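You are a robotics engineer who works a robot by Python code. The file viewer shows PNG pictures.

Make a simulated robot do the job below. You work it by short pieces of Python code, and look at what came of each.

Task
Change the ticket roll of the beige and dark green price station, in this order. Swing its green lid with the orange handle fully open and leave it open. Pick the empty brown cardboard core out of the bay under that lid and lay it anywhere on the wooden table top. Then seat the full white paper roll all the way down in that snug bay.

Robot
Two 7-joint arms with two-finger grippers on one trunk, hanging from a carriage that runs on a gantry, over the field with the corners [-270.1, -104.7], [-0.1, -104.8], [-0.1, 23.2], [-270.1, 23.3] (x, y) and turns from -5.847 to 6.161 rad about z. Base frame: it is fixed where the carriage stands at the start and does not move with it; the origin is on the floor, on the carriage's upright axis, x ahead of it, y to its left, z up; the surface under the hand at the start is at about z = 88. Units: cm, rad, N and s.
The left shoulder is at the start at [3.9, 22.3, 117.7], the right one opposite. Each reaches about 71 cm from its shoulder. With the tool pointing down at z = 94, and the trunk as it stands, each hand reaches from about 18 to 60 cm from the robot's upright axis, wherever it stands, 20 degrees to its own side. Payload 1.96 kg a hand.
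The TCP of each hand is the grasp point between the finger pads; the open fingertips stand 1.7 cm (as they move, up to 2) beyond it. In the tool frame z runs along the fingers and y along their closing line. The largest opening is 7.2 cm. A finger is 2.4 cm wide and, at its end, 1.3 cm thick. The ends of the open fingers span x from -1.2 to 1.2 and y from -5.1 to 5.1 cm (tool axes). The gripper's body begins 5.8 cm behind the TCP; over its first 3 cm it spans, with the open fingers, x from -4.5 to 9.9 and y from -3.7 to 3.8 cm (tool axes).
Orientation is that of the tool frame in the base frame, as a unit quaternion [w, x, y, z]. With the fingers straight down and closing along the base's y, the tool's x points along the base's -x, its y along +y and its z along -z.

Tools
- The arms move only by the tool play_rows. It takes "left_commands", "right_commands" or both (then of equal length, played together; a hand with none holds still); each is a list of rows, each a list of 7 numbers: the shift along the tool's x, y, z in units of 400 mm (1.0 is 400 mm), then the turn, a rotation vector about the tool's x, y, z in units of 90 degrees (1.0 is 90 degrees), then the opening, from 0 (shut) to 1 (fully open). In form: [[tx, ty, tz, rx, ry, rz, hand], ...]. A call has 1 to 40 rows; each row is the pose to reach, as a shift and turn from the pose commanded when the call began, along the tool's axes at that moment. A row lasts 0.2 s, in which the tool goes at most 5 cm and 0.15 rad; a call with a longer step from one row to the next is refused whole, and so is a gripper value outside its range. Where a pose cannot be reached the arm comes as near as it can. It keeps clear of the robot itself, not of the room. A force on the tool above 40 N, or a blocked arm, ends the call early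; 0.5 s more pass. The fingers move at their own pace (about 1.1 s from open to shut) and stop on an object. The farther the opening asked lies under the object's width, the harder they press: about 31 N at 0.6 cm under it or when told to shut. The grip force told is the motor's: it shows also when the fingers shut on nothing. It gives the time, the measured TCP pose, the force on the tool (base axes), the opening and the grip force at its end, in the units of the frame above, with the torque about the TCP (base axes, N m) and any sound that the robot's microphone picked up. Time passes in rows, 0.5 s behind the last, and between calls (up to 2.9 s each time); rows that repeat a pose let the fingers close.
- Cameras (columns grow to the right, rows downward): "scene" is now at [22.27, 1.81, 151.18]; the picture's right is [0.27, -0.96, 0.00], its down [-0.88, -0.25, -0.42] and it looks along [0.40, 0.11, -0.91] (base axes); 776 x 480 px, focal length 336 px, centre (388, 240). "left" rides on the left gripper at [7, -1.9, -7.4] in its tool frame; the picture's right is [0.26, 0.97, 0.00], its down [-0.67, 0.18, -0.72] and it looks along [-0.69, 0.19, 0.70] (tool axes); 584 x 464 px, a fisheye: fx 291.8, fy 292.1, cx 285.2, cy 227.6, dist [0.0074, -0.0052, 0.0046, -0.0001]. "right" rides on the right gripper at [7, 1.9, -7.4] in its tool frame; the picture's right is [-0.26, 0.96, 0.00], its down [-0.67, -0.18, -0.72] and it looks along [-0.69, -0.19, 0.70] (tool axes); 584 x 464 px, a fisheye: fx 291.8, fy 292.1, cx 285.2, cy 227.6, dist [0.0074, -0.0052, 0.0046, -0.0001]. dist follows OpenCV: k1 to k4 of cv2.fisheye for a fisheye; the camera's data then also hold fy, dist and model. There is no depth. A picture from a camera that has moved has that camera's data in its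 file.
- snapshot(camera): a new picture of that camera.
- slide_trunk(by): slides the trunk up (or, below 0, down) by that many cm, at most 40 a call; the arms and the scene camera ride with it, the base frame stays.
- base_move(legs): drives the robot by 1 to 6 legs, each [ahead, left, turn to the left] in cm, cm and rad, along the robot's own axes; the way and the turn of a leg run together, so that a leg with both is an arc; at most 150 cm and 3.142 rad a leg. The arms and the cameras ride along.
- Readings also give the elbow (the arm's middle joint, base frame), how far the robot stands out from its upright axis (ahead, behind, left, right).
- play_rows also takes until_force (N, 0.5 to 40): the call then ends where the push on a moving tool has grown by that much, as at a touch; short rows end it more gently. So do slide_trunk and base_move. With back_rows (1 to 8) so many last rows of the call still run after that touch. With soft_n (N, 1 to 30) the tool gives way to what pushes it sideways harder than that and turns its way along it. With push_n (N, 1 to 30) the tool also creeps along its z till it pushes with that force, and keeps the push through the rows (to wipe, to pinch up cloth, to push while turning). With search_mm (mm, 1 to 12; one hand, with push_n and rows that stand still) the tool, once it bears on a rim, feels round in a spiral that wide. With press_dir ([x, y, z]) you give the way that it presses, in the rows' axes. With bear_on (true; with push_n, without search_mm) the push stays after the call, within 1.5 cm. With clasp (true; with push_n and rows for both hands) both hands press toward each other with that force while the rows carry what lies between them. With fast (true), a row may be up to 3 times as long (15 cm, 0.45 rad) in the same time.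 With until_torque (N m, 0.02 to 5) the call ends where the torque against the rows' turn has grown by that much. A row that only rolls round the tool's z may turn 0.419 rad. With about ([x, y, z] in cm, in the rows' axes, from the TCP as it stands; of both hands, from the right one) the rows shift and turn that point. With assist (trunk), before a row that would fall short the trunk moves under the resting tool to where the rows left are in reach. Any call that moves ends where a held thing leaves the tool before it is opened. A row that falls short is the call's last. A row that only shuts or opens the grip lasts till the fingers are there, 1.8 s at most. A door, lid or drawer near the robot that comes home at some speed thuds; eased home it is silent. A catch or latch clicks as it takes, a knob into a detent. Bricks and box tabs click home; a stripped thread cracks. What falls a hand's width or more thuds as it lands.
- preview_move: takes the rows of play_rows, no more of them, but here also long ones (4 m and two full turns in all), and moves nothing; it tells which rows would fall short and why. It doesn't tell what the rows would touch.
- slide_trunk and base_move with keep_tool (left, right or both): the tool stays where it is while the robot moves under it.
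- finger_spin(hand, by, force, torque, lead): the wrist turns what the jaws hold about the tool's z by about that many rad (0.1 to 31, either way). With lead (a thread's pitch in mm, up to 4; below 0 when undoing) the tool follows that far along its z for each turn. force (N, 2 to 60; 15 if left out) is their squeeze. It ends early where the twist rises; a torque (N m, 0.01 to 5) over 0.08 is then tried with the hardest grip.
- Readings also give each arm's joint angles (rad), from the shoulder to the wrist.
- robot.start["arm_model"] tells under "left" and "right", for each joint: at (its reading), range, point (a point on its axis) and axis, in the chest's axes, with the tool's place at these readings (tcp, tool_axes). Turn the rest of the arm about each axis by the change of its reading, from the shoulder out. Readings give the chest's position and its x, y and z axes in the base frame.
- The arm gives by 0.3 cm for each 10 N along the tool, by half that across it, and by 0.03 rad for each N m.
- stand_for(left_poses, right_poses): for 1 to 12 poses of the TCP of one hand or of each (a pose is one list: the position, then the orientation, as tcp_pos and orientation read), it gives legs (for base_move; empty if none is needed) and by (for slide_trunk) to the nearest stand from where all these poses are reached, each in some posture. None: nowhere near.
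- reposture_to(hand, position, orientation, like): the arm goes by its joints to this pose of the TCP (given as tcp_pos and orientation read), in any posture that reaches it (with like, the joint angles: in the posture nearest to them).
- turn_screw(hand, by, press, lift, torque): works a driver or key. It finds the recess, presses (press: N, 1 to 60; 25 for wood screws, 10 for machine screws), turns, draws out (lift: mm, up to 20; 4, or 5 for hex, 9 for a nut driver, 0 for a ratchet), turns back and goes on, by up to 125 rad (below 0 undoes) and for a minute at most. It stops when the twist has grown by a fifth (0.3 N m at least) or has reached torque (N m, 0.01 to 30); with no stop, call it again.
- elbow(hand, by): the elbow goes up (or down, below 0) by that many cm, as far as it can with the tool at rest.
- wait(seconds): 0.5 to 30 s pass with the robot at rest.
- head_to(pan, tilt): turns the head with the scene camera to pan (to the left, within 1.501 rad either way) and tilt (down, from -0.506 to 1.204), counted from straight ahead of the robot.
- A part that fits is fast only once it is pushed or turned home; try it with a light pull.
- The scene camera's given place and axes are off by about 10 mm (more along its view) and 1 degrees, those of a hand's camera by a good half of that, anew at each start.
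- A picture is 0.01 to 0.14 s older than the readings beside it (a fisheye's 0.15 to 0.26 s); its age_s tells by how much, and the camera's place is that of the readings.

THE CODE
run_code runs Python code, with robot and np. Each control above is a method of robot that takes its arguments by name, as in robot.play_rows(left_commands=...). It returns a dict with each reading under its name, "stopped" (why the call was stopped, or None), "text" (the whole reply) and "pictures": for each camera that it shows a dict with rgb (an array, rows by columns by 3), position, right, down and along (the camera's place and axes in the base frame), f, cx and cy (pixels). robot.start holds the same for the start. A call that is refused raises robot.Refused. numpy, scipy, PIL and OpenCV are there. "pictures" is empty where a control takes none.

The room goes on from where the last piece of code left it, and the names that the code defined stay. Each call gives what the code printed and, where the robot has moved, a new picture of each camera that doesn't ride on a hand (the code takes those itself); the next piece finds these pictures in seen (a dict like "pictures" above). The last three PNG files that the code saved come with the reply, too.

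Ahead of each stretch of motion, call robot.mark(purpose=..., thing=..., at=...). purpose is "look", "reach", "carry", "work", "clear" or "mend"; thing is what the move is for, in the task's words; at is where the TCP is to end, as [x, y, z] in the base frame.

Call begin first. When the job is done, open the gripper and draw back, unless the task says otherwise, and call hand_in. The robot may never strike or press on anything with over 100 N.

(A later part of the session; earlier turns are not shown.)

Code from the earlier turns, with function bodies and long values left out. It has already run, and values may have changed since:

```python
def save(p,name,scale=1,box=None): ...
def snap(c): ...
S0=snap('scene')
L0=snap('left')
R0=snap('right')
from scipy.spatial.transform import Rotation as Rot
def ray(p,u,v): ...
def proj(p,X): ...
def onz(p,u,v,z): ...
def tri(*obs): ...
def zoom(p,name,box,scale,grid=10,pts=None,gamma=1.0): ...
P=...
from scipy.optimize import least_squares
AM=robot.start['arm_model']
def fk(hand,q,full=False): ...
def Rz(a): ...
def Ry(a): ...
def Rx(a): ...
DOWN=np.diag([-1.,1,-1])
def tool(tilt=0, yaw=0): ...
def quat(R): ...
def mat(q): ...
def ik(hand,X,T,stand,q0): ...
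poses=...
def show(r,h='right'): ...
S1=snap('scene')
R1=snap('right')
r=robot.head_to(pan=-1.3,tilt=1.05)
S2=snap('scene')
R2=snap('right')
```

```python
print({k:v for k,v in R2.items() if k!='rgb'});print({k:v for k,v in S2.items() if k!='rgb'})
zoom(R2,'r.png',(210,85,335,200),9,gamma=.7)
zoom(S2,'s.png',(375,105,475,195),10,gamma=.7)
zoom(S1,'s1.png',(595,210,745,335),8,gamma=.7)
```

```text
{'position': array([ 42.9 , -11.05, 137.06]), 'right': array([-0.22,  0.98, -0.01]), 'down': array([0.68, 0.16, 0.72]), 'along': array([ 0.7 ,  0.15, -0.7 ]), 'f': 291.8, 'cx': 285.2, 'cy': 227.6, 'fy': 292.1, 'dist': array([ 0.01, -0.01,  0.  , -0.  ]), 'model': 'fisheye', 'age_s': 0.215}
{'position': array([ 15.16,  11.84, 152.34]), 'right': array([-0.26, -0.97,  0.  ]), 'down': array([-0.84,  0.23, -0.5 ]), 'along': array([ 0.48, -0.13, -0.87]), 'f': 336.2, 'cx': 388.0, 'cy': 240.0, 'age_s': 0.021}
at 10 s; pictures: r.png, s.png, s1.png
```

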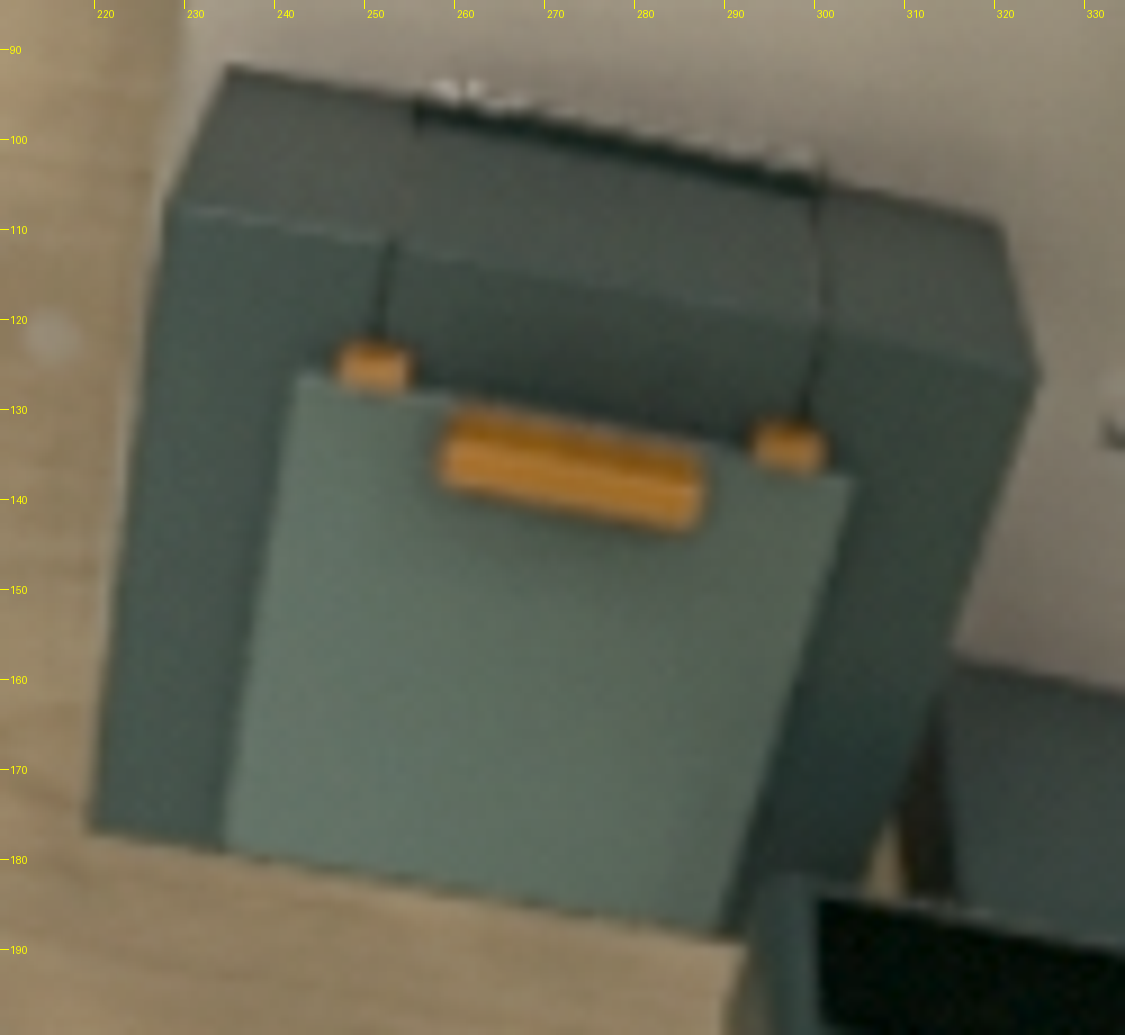

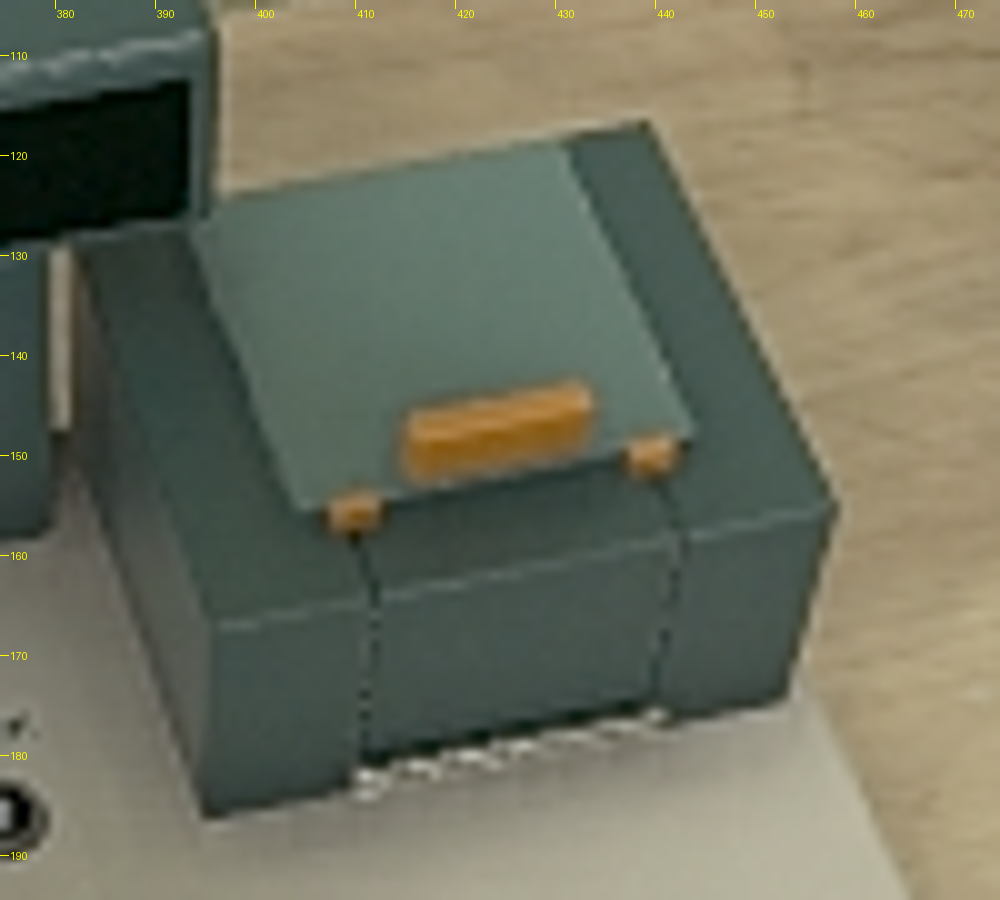

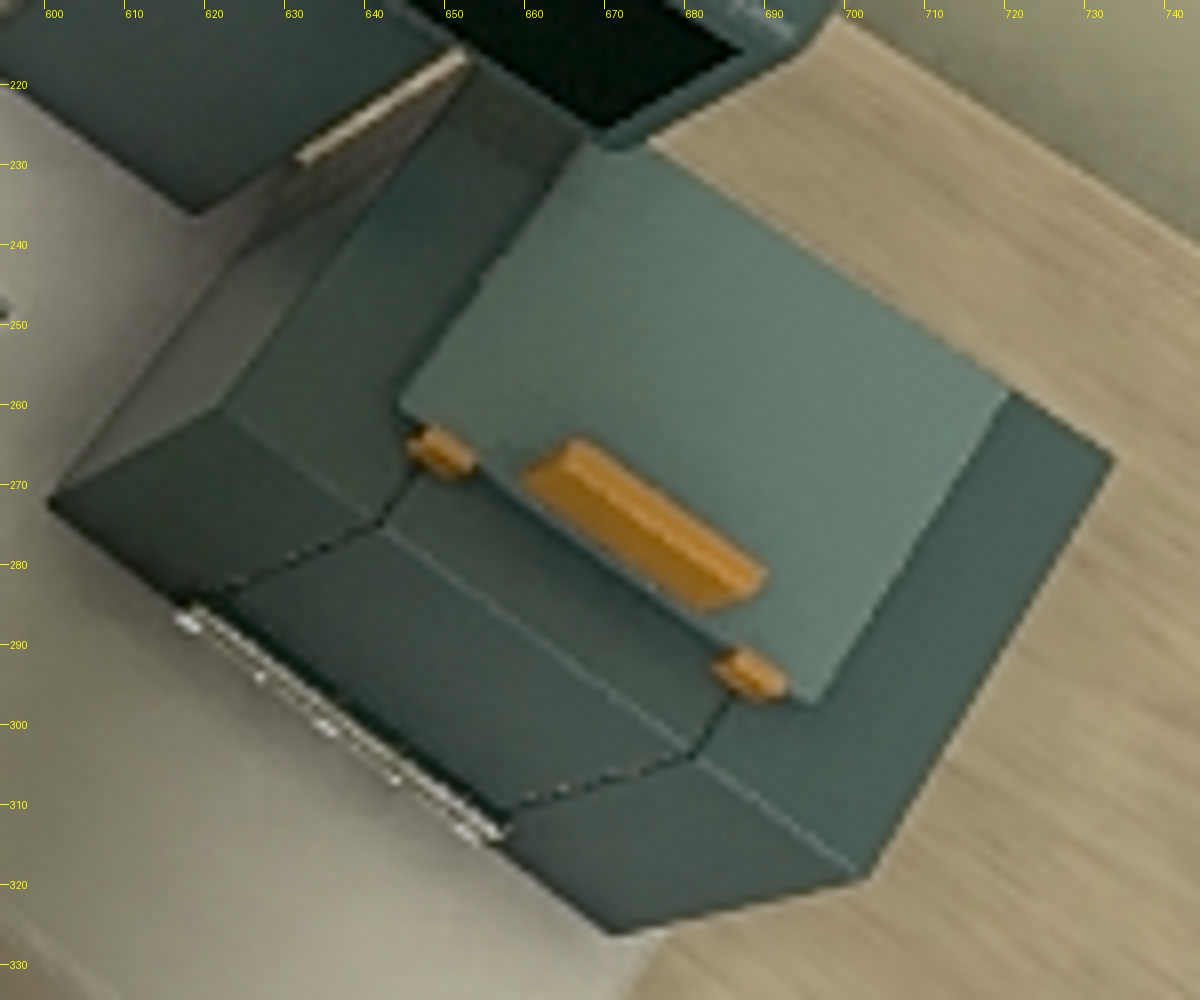

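```python
PIC={'S0':(S0,'s'),'S1':(S1,'s'),'S2':(S2,'s'),'L0':(L0,'l'),'R0':(R0,'r'),'R1':(R1,'r'),'R2':(R2,'r')}
OB={
'print':{'S0':(429,214.5),'L0':(212.5,113),'R0':(494.5,100),'R2':(358,86.5),'S2':(381.7,210),'S1':(563.3,275.7)},
'power':{'S0':(436.5,188),'L0':(207,152),'R0':(490.3,130),'R2':(344.7,122),'S2':(374.5,186.3),'S1':(582.5,252.7)},
'hFRt':{'S0':(538.5,197.5),'L0':(78,151),'R2':(228,107),'S2':(458.2,155),'S1':(703,319.3)},
'hFLt':{'S0':(463.5,179.5),'R0':(488.7,145),'R2':(325.3,126.5),'S2':(395.5,167.3),'S1':(621.7,260.5)},
'hFRb':{'S0':(525,214.5),'L0':(98,129.5),'R2':(235,91.5),'S2':(453,174.3),'S1':(671,326.5)},
'hFLb':{'S0':(456.7,197.5),'R0':(471.5,127.5),'R2':(320.5,109),'S2':(394.8,186.5),'S1':(600,272.2)},
'hBRt':{'S0':(545,146.5),'L0':(92,212.7),'R2':(219,177),'S2':(439.3,116.3),'S1':(733.8,266.7)},
'lidFR':{'S0':(527.5,182.5),'L0':(92.5,168.5),'R2':(242.5,125.8),'S2':(444,148),'S1':(696.3,297.5)},
'lidFL':{'S0':(479.5,171.8),'R0':(477,159.5),'R2':(304.5,137.3),'S2':(404.3,155.7),'S1':(644,260)},
'lidBR':{'S0':(533,144),'L0':(102,214.5),'R2':(234.3,179),'S2':(430.7,118.3),'S1':(721,258.5)},
'catchR':{'S0':(521.3,182.3),'L0':(98.5,168.3),'R2':(251,126),'S2':(439.7,149.3),'S1':(689,293.3)},
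'catchL':{'S0':(485.5,173.8),'R0':(472.3,159.3),'R2':(297.2,135),'S2':(410,155),'S1':(650,265.3)},
'tabR':{'S0':(517,173.7),'L0':(103,178.7),'R2':(258.3,136.5),'S2':(433.7,143.7),'S1':(689.5,282.5)},
'tabL':{'S0':(495,168.5),'R0':(469,167.5),'L0':(128.7,183),'R2':(287.3,141.5),'S2':(415,146.7),'S1':(665.7,265.2)},
'seamR':{'S0':(519.7,193.3),'L0':(98,153),'R2':(253,111.5),'S2':(442.7,158),'S1':(681,304)},
'seamL':{'S0':(482.5,184.3),'R0':(472.5,147.5),'R2':(301.3,121),'S2':(412,164.3),'S1':(642,275)},
'glassFR':{'S0':(407,219.5),'L0':(243.5,103),'R0':(511.5,87),'R2':(385.7,81.3),'S1':(537.3,270.3)},
'glassFL':{'S0':(333.5,200),'L0':(351.5,129.5),'R0':(565,87),'R2':(459.5,111.5),'S1':(474,219.5)},
'knot':{'S0':(561.3,236.7),'L0':(69.5,112.3),'R0':(349,132.5)},
}
def corr(p,e):
    R=np.array([p['right'],p['down'],p['along']]).T
    u,_,vt=np.linalg.svd(R);R=u@vt
    R2_=R@Rot.from_rotvec(e[3:6]).as_matrix(); q=dict(p)
    q['position']=p['position']+R@e[:3]; q['right'],q['down'],q['along']=R2_.T
    return q
def BA(extra=None,verbose=True):
    global E,XP,CP
    names=list(OB); X0=np.array([tri(*[(PIC[k][0],*uv) for k,uv in OB[n].items()])[0] for n in names])
    pk=list(PIC); ci={'s':0,'l':1,'r':2}
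    sig=np.array([[.6,.6,1.0,.012,.012,.012],[.35,.35,.5,.007,.007,.007],[.35,.35,.5,.007,.007,.007]])
    sp=np.array([.06,.06,.06,.002,.002,.002])
    def unpack(x):
        E=x[:18].reshape(3,6);D=x[18:18+6*len(pk)].reshape(-1,6);X=x[18+6*len(pk):].reshape(-1,3)
        C={k:corr(PIC[k][0],E[ci[PIC[k][1]]]+D[i]) for i,k in enumerate(pk)}
        return E,D,X,C
    def f(x):
        E,D,X,C=unpack(x); res=[(E/sig).ravel(),(D/sp).ravel()]
        for n,Xi in zip(names,X):
            for k,uv in OB[n].items(): res.append((proj(C[k],Xi)-uv)/.6)
        XX=dict(zip(names,X))
        res.append(np.array([XX[a][2]-XX[b][2] for a,b in [('hFRt','hFLt'),('hFRt','hBRt'),('print','power'),('glassFR','glassFL'),('lidFR','lidFL')]])/.05)
        if extra: res.append(extra(E,XX,C))
        return np.concatenate(res)
    s=least_squares(f,np.r_[np.zeros(18+6*len(pk)),X0.ravel()],loss='soft_l1',x_scale='jac')
    E,D,X,CP=unpack(s.x); XP=dict(zip(names,X))
    if verbose:
        print('cost',s.cost);print(E[:,:3],np.degrees(E[:,3:]))
        for n in names: print(n,XP[n],{k:round(float(np.linalg.norm(proj(CP[k],XP[n])-uv)),1) for k,uv in OB[n].items()})
BA()
```

```text
cost 16.01991013325031
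[[-0.6   0.47 -0.31]
 [-0.08  0.38  0.32]
 [-0.15 -0.06  0.12]] [[-0.41  0.49 -0.51]
 [-0.19 -0.25  0.23]
 [-0.18  0.4  -0.19]]
print [54.03  2.65 93.54] {'S0': 0.2, 'L0': 0.1, 'R0': 0.4, 'R2': 0.4, 'S2': 0.3, 'S1': 0.3}
power [60.43  2.61 93.54] {'S0': 0.3, 'L0': 0.0, 'R0': 0.3, 'R2': 0.1, 'S2': 0.2, 'S1': 0.3}
hFRt [ 59.48 -15.48  99.59] {'S0': 0.4, 'L0': 0.0, 'R2': 0.3, 'S2': 0.1, 'S1': 0.4}
hFLt [59.45 -1.75 99.59] {'S0': 0.3, 'R0': 0.3, 'R2': 0.2, 'S2': 0.2, 'S1': 0.1}
hFRb [ 59.31 -15.39  93.6 ] {'S0': 0.2, 'L0': 0.3, 'R2': 0.3, 'S2': 0.1, 'S1': 0.2}
hFLb [59.47 -1.79 93.33] {'S0': 0.1, 'R0': 0.1, 'R2': 0.6, 'S2': 0.1, 'S1': 0.4}
hBRt [ 71.59 -15.5   99.59] {'S0': 0.3, 'L0': 0.1, 'R2': 0.3, 'S2': 0.2, 'S1': 0.1}
lidFR [ 61.71 -13.03 100.12] {'S0': 0.4, 'L0': 0.3, 'R2': 0.2, 'S2': 0.3, 'S1': 0.2}
lidFL [ 61.64  -4.21 100.12] {'S0': 0.2, 'R0': 0.3, 'R2': 0.3, 'S2': 0.1, 'S1': 0.3}
lidBR [ 70.86 -13.04 100.23] {'S0': 0.3, 'L0': 0.4, 'R2': 1.0, 'S2': 0.2, 'S1': 0.1}
catchR [ 61.41 -11.87 100.26] {'S0': 0.1, 'L0': 0.1, 'R2': 0.0, 'S2': 0.2, 'S1': 0.1}
catchL [ 61.41  -5.32 100.24] {'S0': 0.2, 'R0': 0.1, 'R2': 0.1, 'S2': 0.2, 'S1': 0.3}
tabR [ 62.16 -10.62 101.41] {'S0': 0.2, 'L0': 0.2, 'R2': 0.4, 'S2': 0.2, 'S1': 0.2}
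tabL [ 62.05  -6.58 101.54] {'S0': 0.3, 'R0': 0.4, 'L0': 0.3, 'R2': 0.1, 'S2': 0.5, 'S1': 0.3}
seamR [ 59.43 -12.02  99.6 ] {'S0': 0.4, 'L0': 0.5, 'R2': 0.4, 'S2': 0.2, 'S1': 0.2}
seamL [59.37 -5.27 99.74] {'S0': 0.1, 'R0': 0.1, 'R2': 0.2, 'S2': 0.4, 'S1': 0.3}
glassFR [51.73  6.51 93.52] {'S0': 0.0, 'L0': 0.2, 'R0': 0.3, 'R2': 0.1, 'S1': 0.7}
glassFL [51.72 21.55 93.54] {'S0': 0.4, 'L0': 0.4, 'R0': 0.5, 'R2': 0.1, 'S1': 1.3}
knot [ 59.57 -24.73  88.49] {'S0': 0.2, 'L0': 0.4, 'R0': 0.3}
at 10 s; pictures: none, as the robot has not moved
```

```python
zoom(S2,'s.png',(435,0,545,90),10,gamma=.7)
zoom(R2,'r.png',(140,110,490,330),3,grid=20,gamma=.5)
cur=r
def pose(r,h='right'): return np.array(r[h+'_tcp_pos'],float),mat(r[h+'_orientation'])
CMD=list(pose(cur))
def rows_from(path,X0=None,T0=None):
    X0=CMD[0] if X0 is None else X0; T0=CMD[1] if T0 is None else T0
    out=[]
    for X,T,g in path:
        out.append([float(v) for v in np.r_[T0.T@(np.array(X)-X0)/40,Rot.from_matrix(T0.T@T).as_rotvec()/(np.pi/2),g]])
    return out
def seg(X0,T0,g0,X1,T1,g1,step=3.0,rstep=.11,n=None,ease=True):
    X0=np.array(X0,float);X1=np.array(X1,float); rv=Rot.from_matrix(T0.T@T1).as_rotvec()
    k=1.5 if ease else 1
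    if n is None: n=max(1,int(np.ceil(k*max(np.linalg.norm(X1-X0)/step,np.linalg.norm(rv)/rstep))))
    out=[]
    for i in range(1,n+1):
        s=i/n
        if ease: s=s*s*(3-2*s)
        out.append((X0+(X1-X0)*s,T0@Rot.from_rotvec(rv*s).as_matrix(),g0+(g1-g0)*s))
    return out
T10=tool(12)
Xpre=np.array([60.9,-8.6,108.5])
path=seg(*CMD,1,Xpre,T10,5.4/7.2,step=3.5)
print(len(path)); print(robot.preview_move(right_commands=rows_from(path))['text'])
```

```text
11
right hand would fall short: row 1, 2, 3, 4, 5, 6, 7, 8, 9, 10, 11 (row 1: joint 1, 5 at its end (1 is at the shoulder); short by 0.4 cm and 0.0 rad; another posture of the arm reaches the last pose; with assist the robot looks for a place from which the rows are in reach)
at 10 s; pictures: scene, s.png, r.png
```

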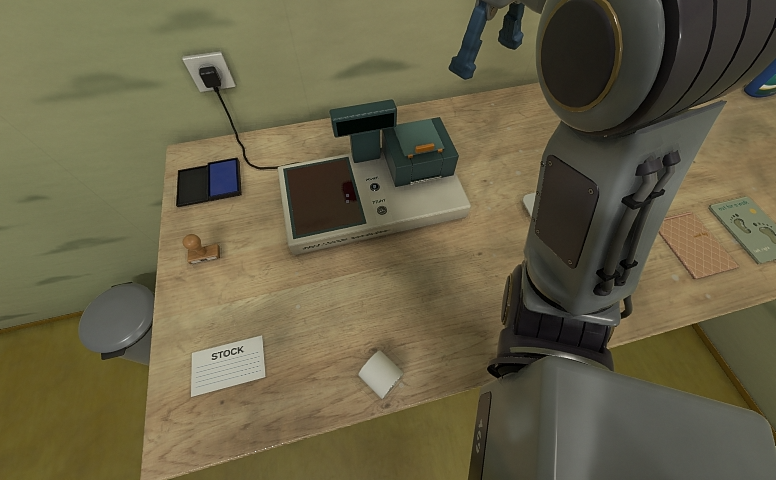

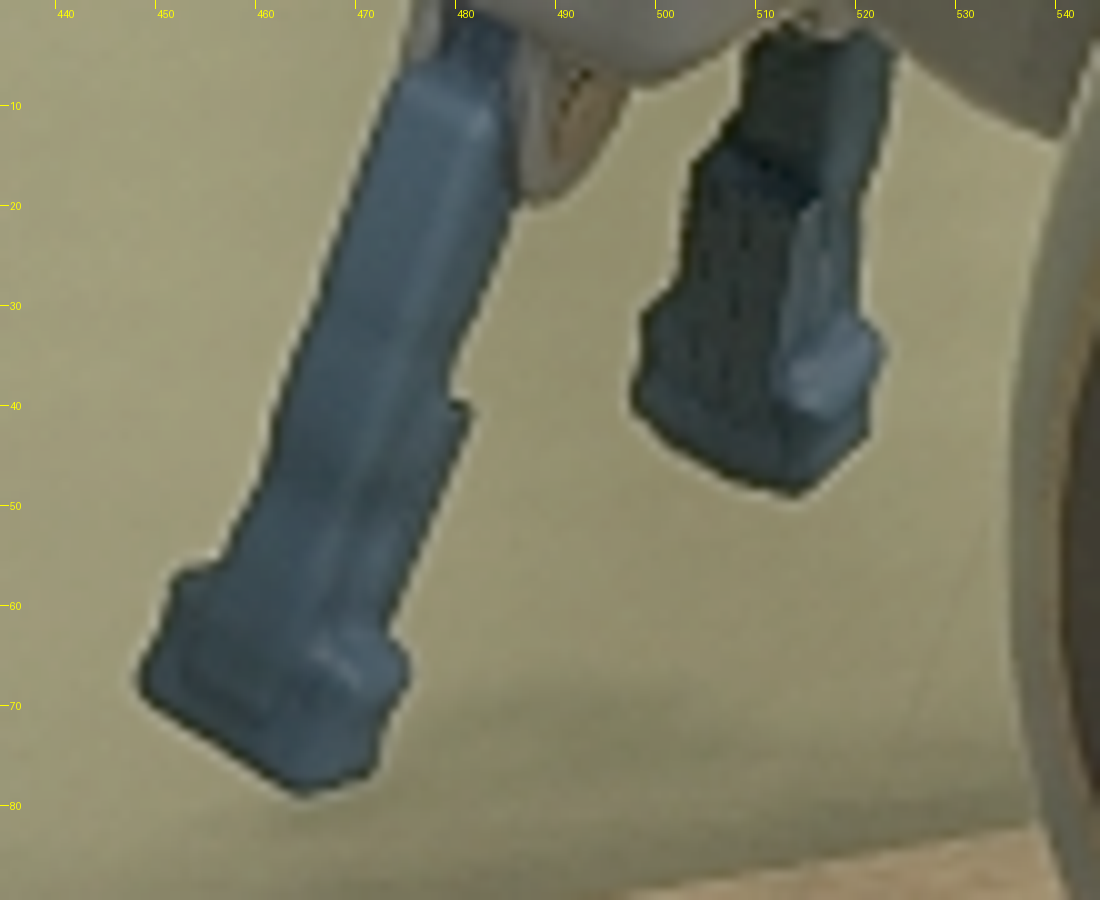

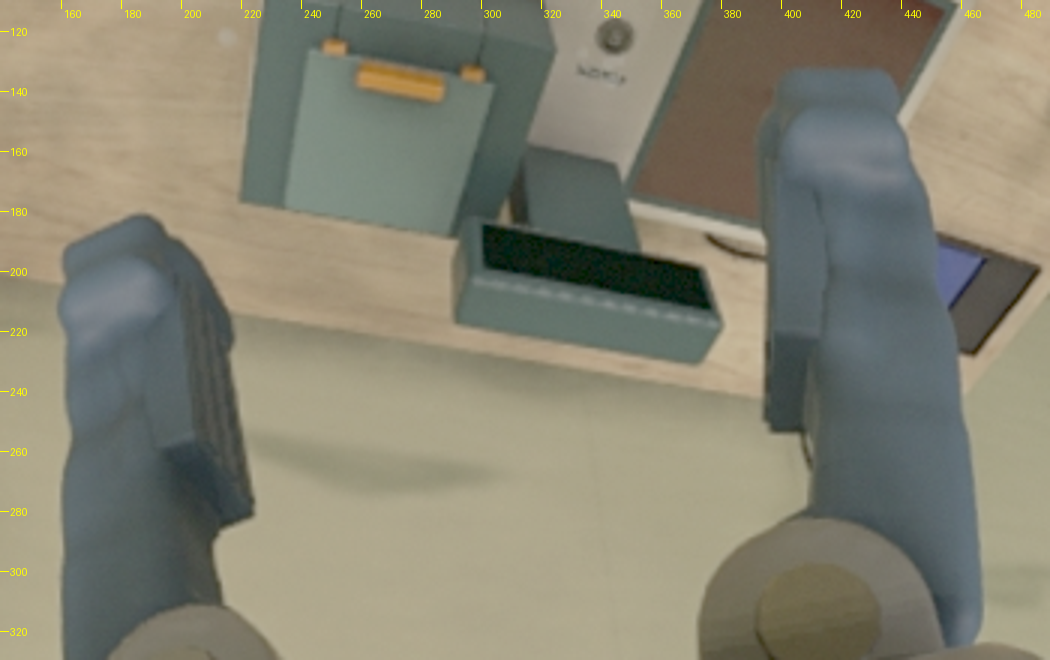

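```python
HINGE=np.array([70.9,-8.61,99.9]); PIV0=np.array([62.1,-8.61,101.0])
def pivot(phi,H=None): 
    H=HINGE if H is None else H
    return H+Ry(np.radians(phi))@(PIV0-H)
print(pivot(90))
qn=np.array(cur['right_joint angles'])
for cz in (118.2,125):
    st=(-.11,.07,1.037,cz); q=np.array([2.7,.3,-.8,1.8,0,-.6,.2]); print(cz)
    q,e=ik('right',[59.5,-8.6,111],tool(12),st,q); print(' pre',q,e); 
    if cz<120: qpre=q
    for phi,tl in [(0,12),(20,-8),(45,-8),(70,-4),(90,0),(105,5),(120,10)]:
        T=tool(tl); X=pivot(phi)-T@np.array([.5,0,1.4])
        q,e=ik('right',X,T,st,q); print(' ',phi,tl,X,q,round(e,2))
for s in np.linspace(0,1,9):
    x,t,p=fk('right',qn+(qpre-qn)*s,True); print(Rz(1.037)@x+[-.11,.07,118.2],Rz(1.037)@t[:,2],Rz(1.037)@p[3]+[-.11,.07,118.2])
```

```text
[ 72.    -8.61 108.7 ]
118.2
 pre [ 2.62  0.18 -1.38  1.83 -0.7  -0.66  0.27] 0.00025185416724231297
  0 12 [ 62.3   -8.61 102.47] [ 2.36  0.35 -1.3   1.75 -0.77 -0.42  0.34] 0.0
  20 -8 [ 63.7   -8.61 105.26] [ 2.49  0.64 -1.15  1.24 -0.82 -1.09  0.54] 0.0
  45 -8 [ 66.15  -8.61 108.22] [ 2.55  0.75 -1.05  1.   -0.79 -1.3   0.59] 0.0
  70 -4 [ 69.52  -8.61 109.91] [ 2.51  0.85 -0.93  0.76 -0.67 -1.42  0.54] 0.0
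  90 0 [ 72.5   -8.61 110.1 ] [ 2.4   0.92 -0.77  0.56 -0.46 -1.46  0.38] 0.0
  105 5 [ 74.62  -8.61 109.55] [ 2.34  0.93 -0.72  0.51 -0.34 -1.39  0.27] 0.0
  120 10 [ 76.5   -8.61 108.44] [ 2.28  0.94 -0.68  0.5  -0.26 -1.28  0.2 ] 0.0
125
 pre [ 2.54  0.28 -1.26  1.91 -0.58 -0.46  0.21] 0.00020804732068266648
  0 12 [ 62.3   -8.61 102.47] [ 2.26  0.47 -1.13  1.74 -0.63 -0.28  0.29] 0.0
  20 -8 [ 63.7   -8.61 105.26] [ 2.32  0.7  -1.05  1.27 -0.73 -0.93  0.46] 0.0
  45 -8 [ 66.15  -8.61 108.22] [ 2.37  0.78 -1.01  1.06 -0.75 -1.11  0.52] 0.0
  70 -4 [ 69.52  -8.61 109.91] [ 2.35  0.87 -0.92  0.84 -0.71 -1.2   0.54] 0.0
  90 0 [ 72.5   -8.61 110.1 ] [ 2.26  0.95 -0.77  0.64 -0.59 -1.26  0.46] 0.0
  105 5 [ 74.62  -8.61 109.55] [ 2.19  0.97 -0.71  0.58 -0.5  -1.2   0.4 ] 0.0
  120 10 [ 76.5   -8.61 108.44] [ 2.12  0.99 -0.65  0.55 -0.42 -1.11  0.34] 0.0
[ 50.03  -9.4  129.47] [ 0.   -0.01 -1.  ] [ 28.41  -4.82 143.18]
[ 51.58 -12.32 127.73] [-0.05 -0.17 -0.98] [ 29.18  -4.19 142.86]
[ 53.58 -14.57 125.97] [-0.06 -0.3  -0.95] [ 29.92  -3.58 142.51]
[ 55.78 -15.95 123.93] [-0.02 -0.38 -0.92] [ 30.65  -2.99 142.12]
[ 57.85 -16.34 121.48] [ 0.04 -0.41 -0.91] [ 31.36  -2.41 141.7 ]
[ 59.45 -15.72 118.69] [ 0.1  -0.39 -0.92] [ 32.05  -1.84 141.24]
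[ 60.31 -14.15 115.77] [ 0.16 -0.3  -0.94] [ 32.72  -1.29 140.76]
[ 60.32 -11.71 113.07] [ 0.19 -0.17 -0.97] [ 33.37  -0.76 140.25]
[ 59.5  -8.6 111. ] [ 0.21 -0.   -0.98] [ 34.    -0.24 139.71]
at 10 s; pictures: none, as the robot has not moved
```

```python
Xp=[59.8,-8.6,110.5]
q,e=ik('right',Xp,tool(12),(-.11,.07,1.037,118.2),np.array([2.7,.3,-.8,1.8,0,-.6,.2])); print(q)
robot.mark(purpose='reach',thing='orange handle of the green lid',at=Xp)
r=robot.reposture_to(hand='right',position=Xp,orientation=quat(tool(12)),like=[2.72,.28,-1.05,1.83,-.25,-.68,.2]); show(r)
r=robot.slide_trunk(by=7,keep_tool='right'); show(r); cur=r
R3=snap('right');S3=snap('scene')
save(R3,'r.png',2)
```

```text
[ 2.61  0.19 -1.36  1.83 -0.69 -0.65  0.27]
stopped: None | t 12.4 | pos [59.76, -8.58, 110.51] q [0.106, 0.0, 0.994, -0.001] F [0.2, 0.3, 0.8] M [0.01, 0.01, 0.0] w 7.2 g 0.0
   joints [2.749, 0.216, -1.232, 1.854, -0.431, -0.684, 0.166] elbow [33.36, -2.8, 140.99] base [0.04, 0.03, 1.034] chest [-0.11, 0.07, 118.21]
stopped: None | t 14.2 | pos [59.8, -8.65, 110.41] q [0.106, -0.001, 0.994, 0.0] F [-0.3, 0.2, 0.2] M [0.0, -0.01, -0.01] w 7.2 g 0.0
   joints [2.625, 0.33, -1.169, 1.909, -0.415, -0.468, 0.147] elbow [36.76, -2.65, 145.61] base [0.04, 0.03, 1.034] chest [-0.17, 0.04, 125.18]
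at 14 s; pictures: scene, r.png
```

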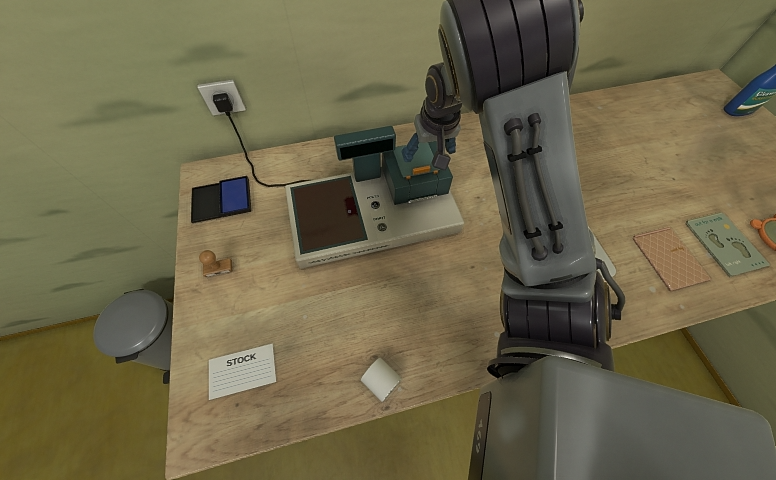

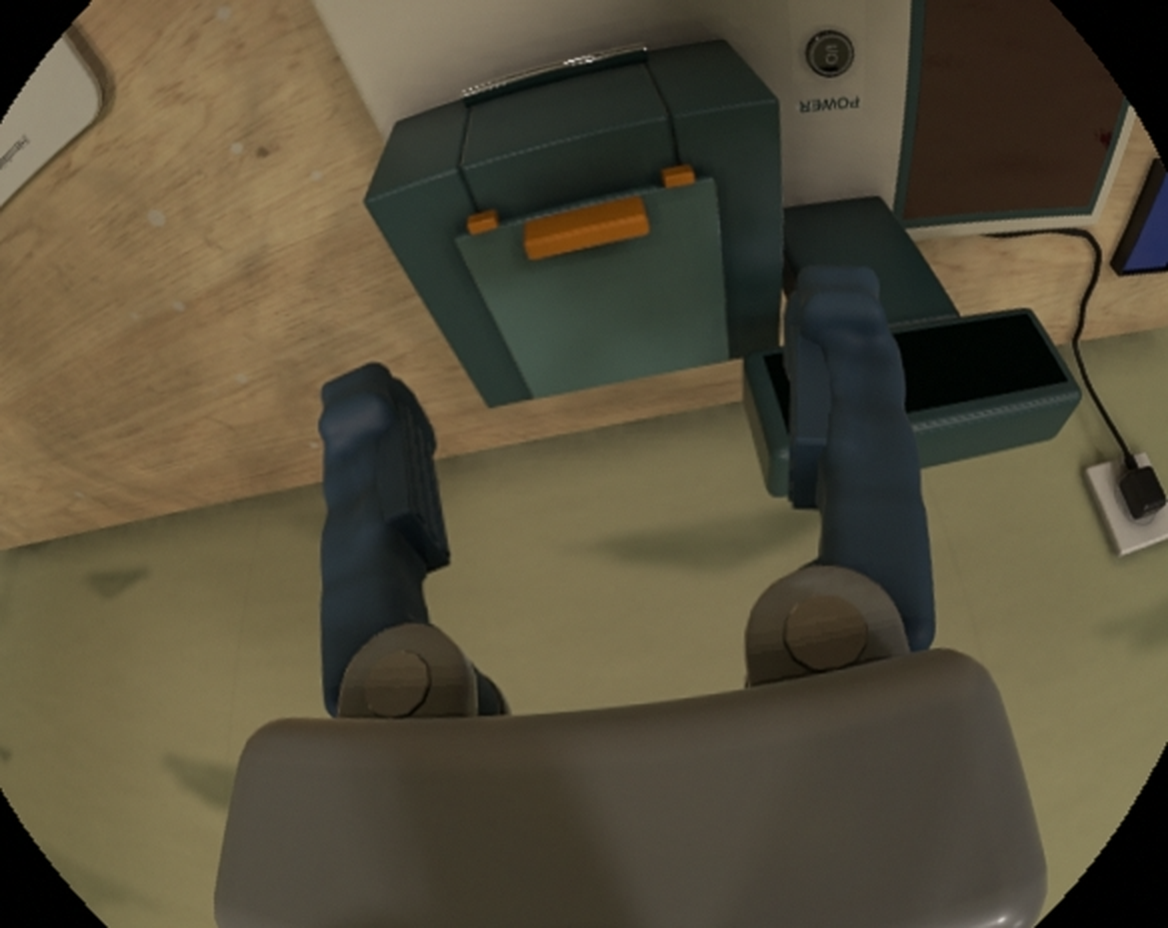

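```python
c=corr(R3,E[2])
for n in XP: print(n,proj(c,XP[n]))
zoom(c,'r.png',(175,10,400,215),5,pts=list(XP.values()),gamma=.6)
zoom(c,'r2.png',(220,70,370,145),8,gamma=.7)
```

```text
print [408.5  -50.72]
power [412.61  24.58]
hFRt [176.1  101.28]
hFLt [385.07  48.41]
hFRb [192.62  60.62]
hFLb [358.89  18.38]
hBRt [240.27 203.92]
lidFR [221.29 119.52]
lidFL [352.34  87.46]
lidBR [262.66 199.54]
catchR [235.47 112.55]
catchL [335.16  88.55]
tabR [257.03 126.8 ]
tabL [320.1  111.97]
seamR [223.01  83.91]
seamL [329.34  56.87]
glassFR [453.86 -77.66]
glassFL [588.   -48.28]
knot [126.75  75.54]
at 14 s; pictures: r.png, r2.png
```

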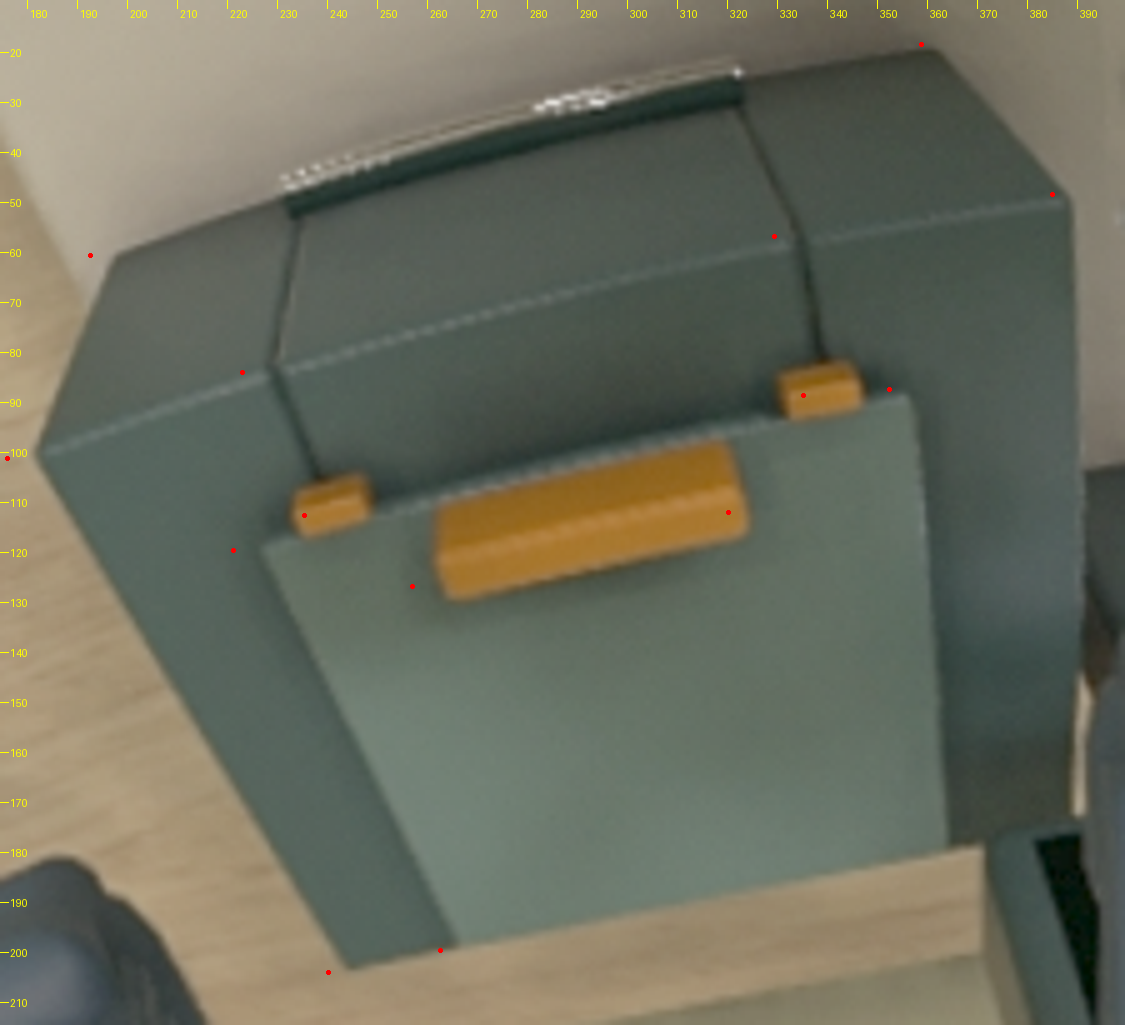

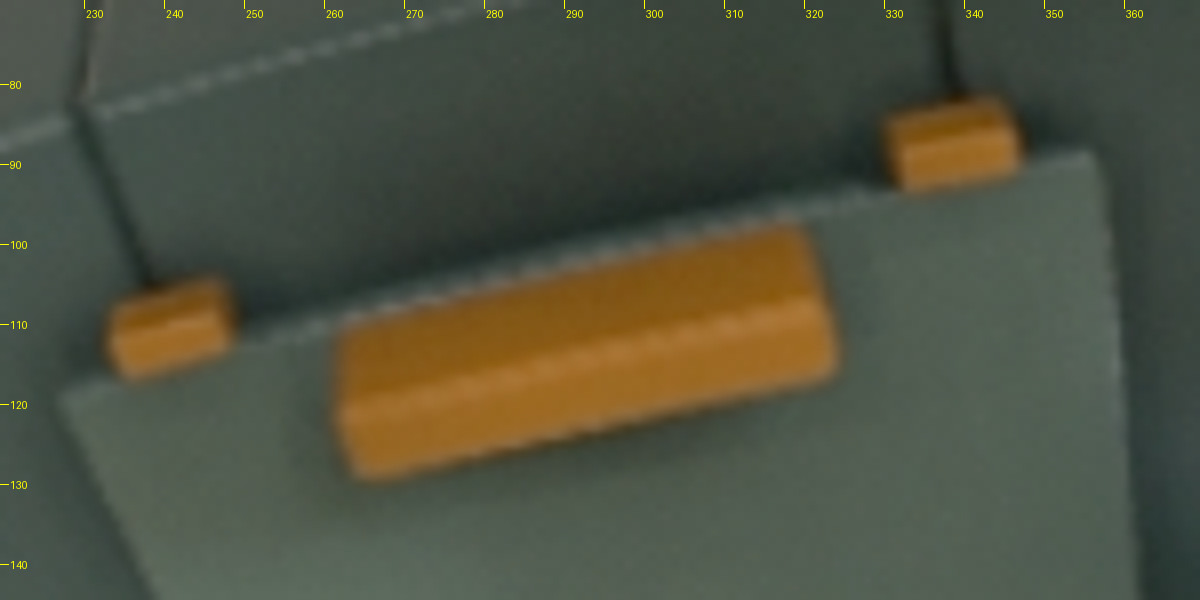

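```python
av=dict(R3); av['rgb']=np.mean([snap('right')['rgb'] for _ in range(6)],0).astype(np.uint8); R3=av
zoom(R2,'r.png',(150,170,240,295),8,gamma=.45)
zoom(R0,'r2.png',(380,125,470,265),8,gamma=.45)
```

```text
at 14 s; pictures: r.png, r2.png
```

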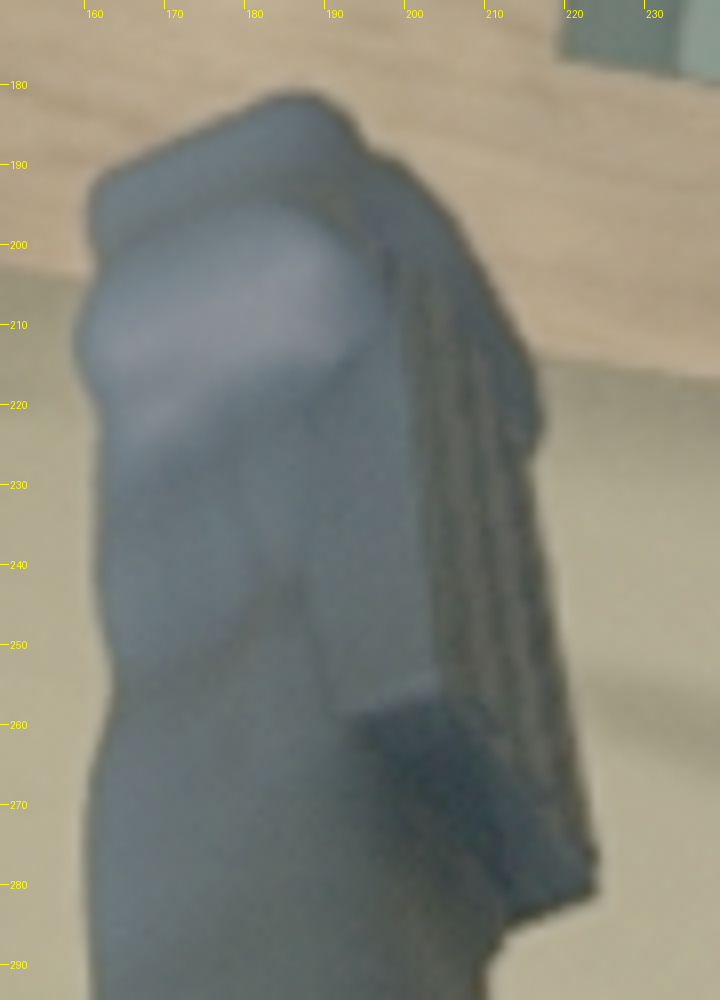

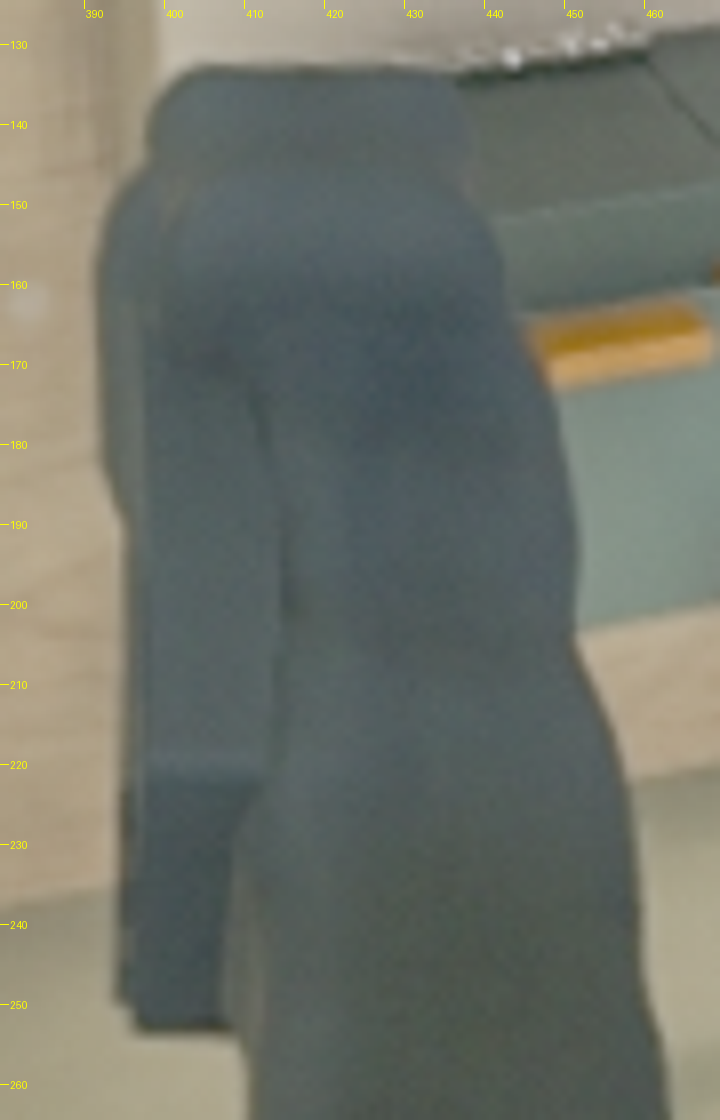

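```python
def in_tool(p,X,T):
    q=dict(p); q['position']=T.T@(p['position']-X)
    for k in ('right','down','along'): q[k]=T.T@p[k]
    return q
CT=in_tool(R3,*pose(cur)); print({k:v for k,v in CT.items() if k!='rgb'})
CT0=in_tool(R0,*pose(robot.start)); print({k:v for k,v in CT0.items() if k!='rgb'})
def ony(p,u,v,y):
    o,d=ray(p,u,v); return o+d*(y-o[1])/d[1]
def mir(p):
    q=dict(p); M=np.diag([1,-1,1.])
    for k in ('position','right','down','along'): q[k]=M@p[k]
    return q
pairs=[((204.5,256),(397,221)),((224,280),(394.5,251)),((189,182),(401,134.5)),((199.5,342),(412.5,316.5))]
for e in (np.zeros(6),E[2]):
    c=corr(CT,e)
    for a,b in pairs: print(tri((c,*b),(mir(c),*a)))
PIC['R3']=(R3,'r')
for n,uv in {'power':(414.5,26),'hFRt':(182,100.5),'hFLt':(389,49.5),'hFRb':(197.7,60.5),'hFLb':(362,19.3),'hBRt':(244,203.5),'lidFR':(226.8,118.8),'lidFL':(356.5,88.3),'lidBR':(266,198.7),'catchR':(241.2,112.6),'catchL':(339,89),'tabR':(262,125.5),'tabL':(323.3,111.5),'seamR':(229,83.7),'seamL':(334.5,58),'knot':(131,75.3)}.items(): OB[n]['R3']=uv
BA()
c=corr(CT,E[2])
for a,b in pairs: print(tri((c,*b),(mir(c),*a)))
```

```text
{'position': array([ 7.08,  2.02, -7.6 ]), 'right': array([-0.26,  0.96,  0.  ]), 'down': array([-0.67, -0.18, -0.72]), 'along': array([-0.69, -0.19,  0.7 ]), 'f': 291.8, 'cx': 285.2, 'cy': 227.6, 'fy': 292.1, 'dist': array([ 0.01, -0.01,  0.  , -0.  ]), 'model': 'fisheye', 'age_s': 0.197}
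{'position': array([ 7.15,  2.  , -7.43]), 'right': array([-0.26,  0.96, -0.  ]), 'down': array([-0.67, -0.18, -0.72]), 'along': array([-0.69, -0.19,  0.7 ]), 'f': 291.8, 'cx': 285.2, 'cy': 227.6, 'fy': 292.1, 'dist': array([ 0.01, -0.01,  0.  , -0.  ]), 'model': 'fisheye', 'age_s': 0.199}
(array([-1.88,  4.33,  0.61]), [0.01, 0.01])
(array([-3.91,  4.25,  0.62]), [0.02, 0.02])
(array([-1.01,  6.15,  5.86]), [0.01, 0.01])
(array([-2.05,  3.88, -3.59]), [0.0, 0.0])
(array([-1.58,  4.17,  0.4 ]), [0.02, 0.02])
(array([-3.61,  4.12,  0.46]), [0.03, 0.03])
(array([-0.78,  5.93,  5.48]), [0.04, 0.04])
(array([-1.72,  3.72, -3.66]), [0.01, 0.01])
cost 19.983766285230693
[[-0.66  0.45 -0.4 ]
 [-0.09  0.43  0.48]
 [-0.42  0.15  0.29]] [[-0.31  0.5  -0.6 ]
 [-0.34 -0.18  0.17]
 [-0.2   0.49 -0.23]]
print [54.45  2.69 93.16] {'S0': 0.2, 'L0': 0.1, 'R0': 0.4, 'R2': 0.4, 'S2': 0.3, 'S1': 0.3}
power [60.91  2.64 93.16] {'S0': 0.3, 'L0': 0.0, 'R0': 0.3, 'R2': 0.2, 'S2': 0.2, 'S1': 0.3, 'R3': 0.2}
hFRt [ 59.95 -15.59  99.31] {'S0': 0.4, 'L0': 0.1, 'R2': 0.3, 'S2': 0.1, 'S1': 0.4, 'R3': 0.1}
hFLt [59.89 -1.74 99.31] {'S0': 0.3, 'R0': 0.5, 'R2': 0.1, 'S2': 0.1, 'S1': 0.2, 'R3': 0.2}
hFRb [ 59.81 -15.5   93.22] {'S0': 0.1, 'L0': 0.3, 'R2': 0.4, 'S2': 0.2, 'S1': 0.2, 'R3': 0.2}
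hFLb [59.91 -1.79 92.99] {'S0': 0.2, 'R0': 0.3, 'R2': 0.4, 'S2': 0.1, 'S1': 0.5, 'R3': 0.1}
hBRt [ 72.2  -15.61  99.31] {'S0': 0.3, 'L0': 0.2, 'R2': 0.2, 'S2': 0.1, 'S1': 0.3, 'R3': 0.4}
lidFR [ 62.21 -13.12  99.81] {'S0': 0.4, 'L0': 0.3, 'R2': 0.2, 'S2': 0.3, 'S1': 0.2, 'R3': 0.1}
lidFL [62.15 -4.22 99.81] {'S0': 0.3, 'R0': 0.2, 'R2': 0.5, 'S2': 0.2, 'S1': 0.2, 'R3': 0.2}
lidBR [ 71.46 -13.15  99.93] {'S0': 0.3, 'L0': 0.4, 'R2': 0.9, 'S2': 0.2, 'S1': 0.1, 'R3': 0.2}
catchR [ 61.95 -11.97  99.93] {'S0': 0.1, 'L0': 0.1, 'R2': 0.2, 'S2': 0.2, 'S1': 0.2, 'R3': 0.3}
catchL [61.91 -5.36 99.92] {'S0': 0.1, 'R0': 0.2, 'R2': 0.0, 'S2': 0.2, 'S1': 0.4, 'R3': 0.1}
tabR [ 62.63 -10.71 101.11] {'S0': 0.1, 'L0': 0.2, 'R2': 0.6, 'S2': 0.2, 'S1': 0.1, 'R3': 0.3}
tabL [ 62.55  -6.66 101.2 ] {'S0': 0.0, 'R0': 0.5, 'L0': 0.4, 'R2': 0.3, 'S2': 0.6, 'S1': 0.4, 'R3': 0.7}
seamR [ 59.92 -12.11  99.27] {'S0': 0.4, 'L0': 0.6, 'R2': 0.3, 'S2': 0.2, 'S1': 0.2, 'R3': 0.1}
seamL [59.85 -5.28 99.43] {'S0': 0.2, 'R0': 0.2, 'R2': 0.0, 'S2': 0.4, 'S1': 0.5, 'R3': 0.3}
glassFR [52.11  6.58 93.16] {'S0': 0.0, 'L0': 0.2, 'R0': 0.4, 'R2': 0.2, 'S1': 0.7}
glassFL [52.08 21.76 93.18] {'S0': 0.4, 'L0': 0.4, 'R0': 0.5, 'R2': 0.1, 'S1': 1.3}
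knot [ 60.14 -24.96  88.  ] {'S0': 0.3, 'L0': 0.4, 'R0': 0.5, 'R3': 0.1}
(array([-0.34,  3.47, -0.94]), [0.02, 0.02])
(array([-2.05,  3.44, -0.88]), [0.03, 0.03])
(array([0.32, 4.95, 3.31]), [0.04, 0.04])
(array([-0.44,  3.1 , -4.33]), [0.01, 0.01])
at 14 s; pictures: none, as the robot has not moved
```

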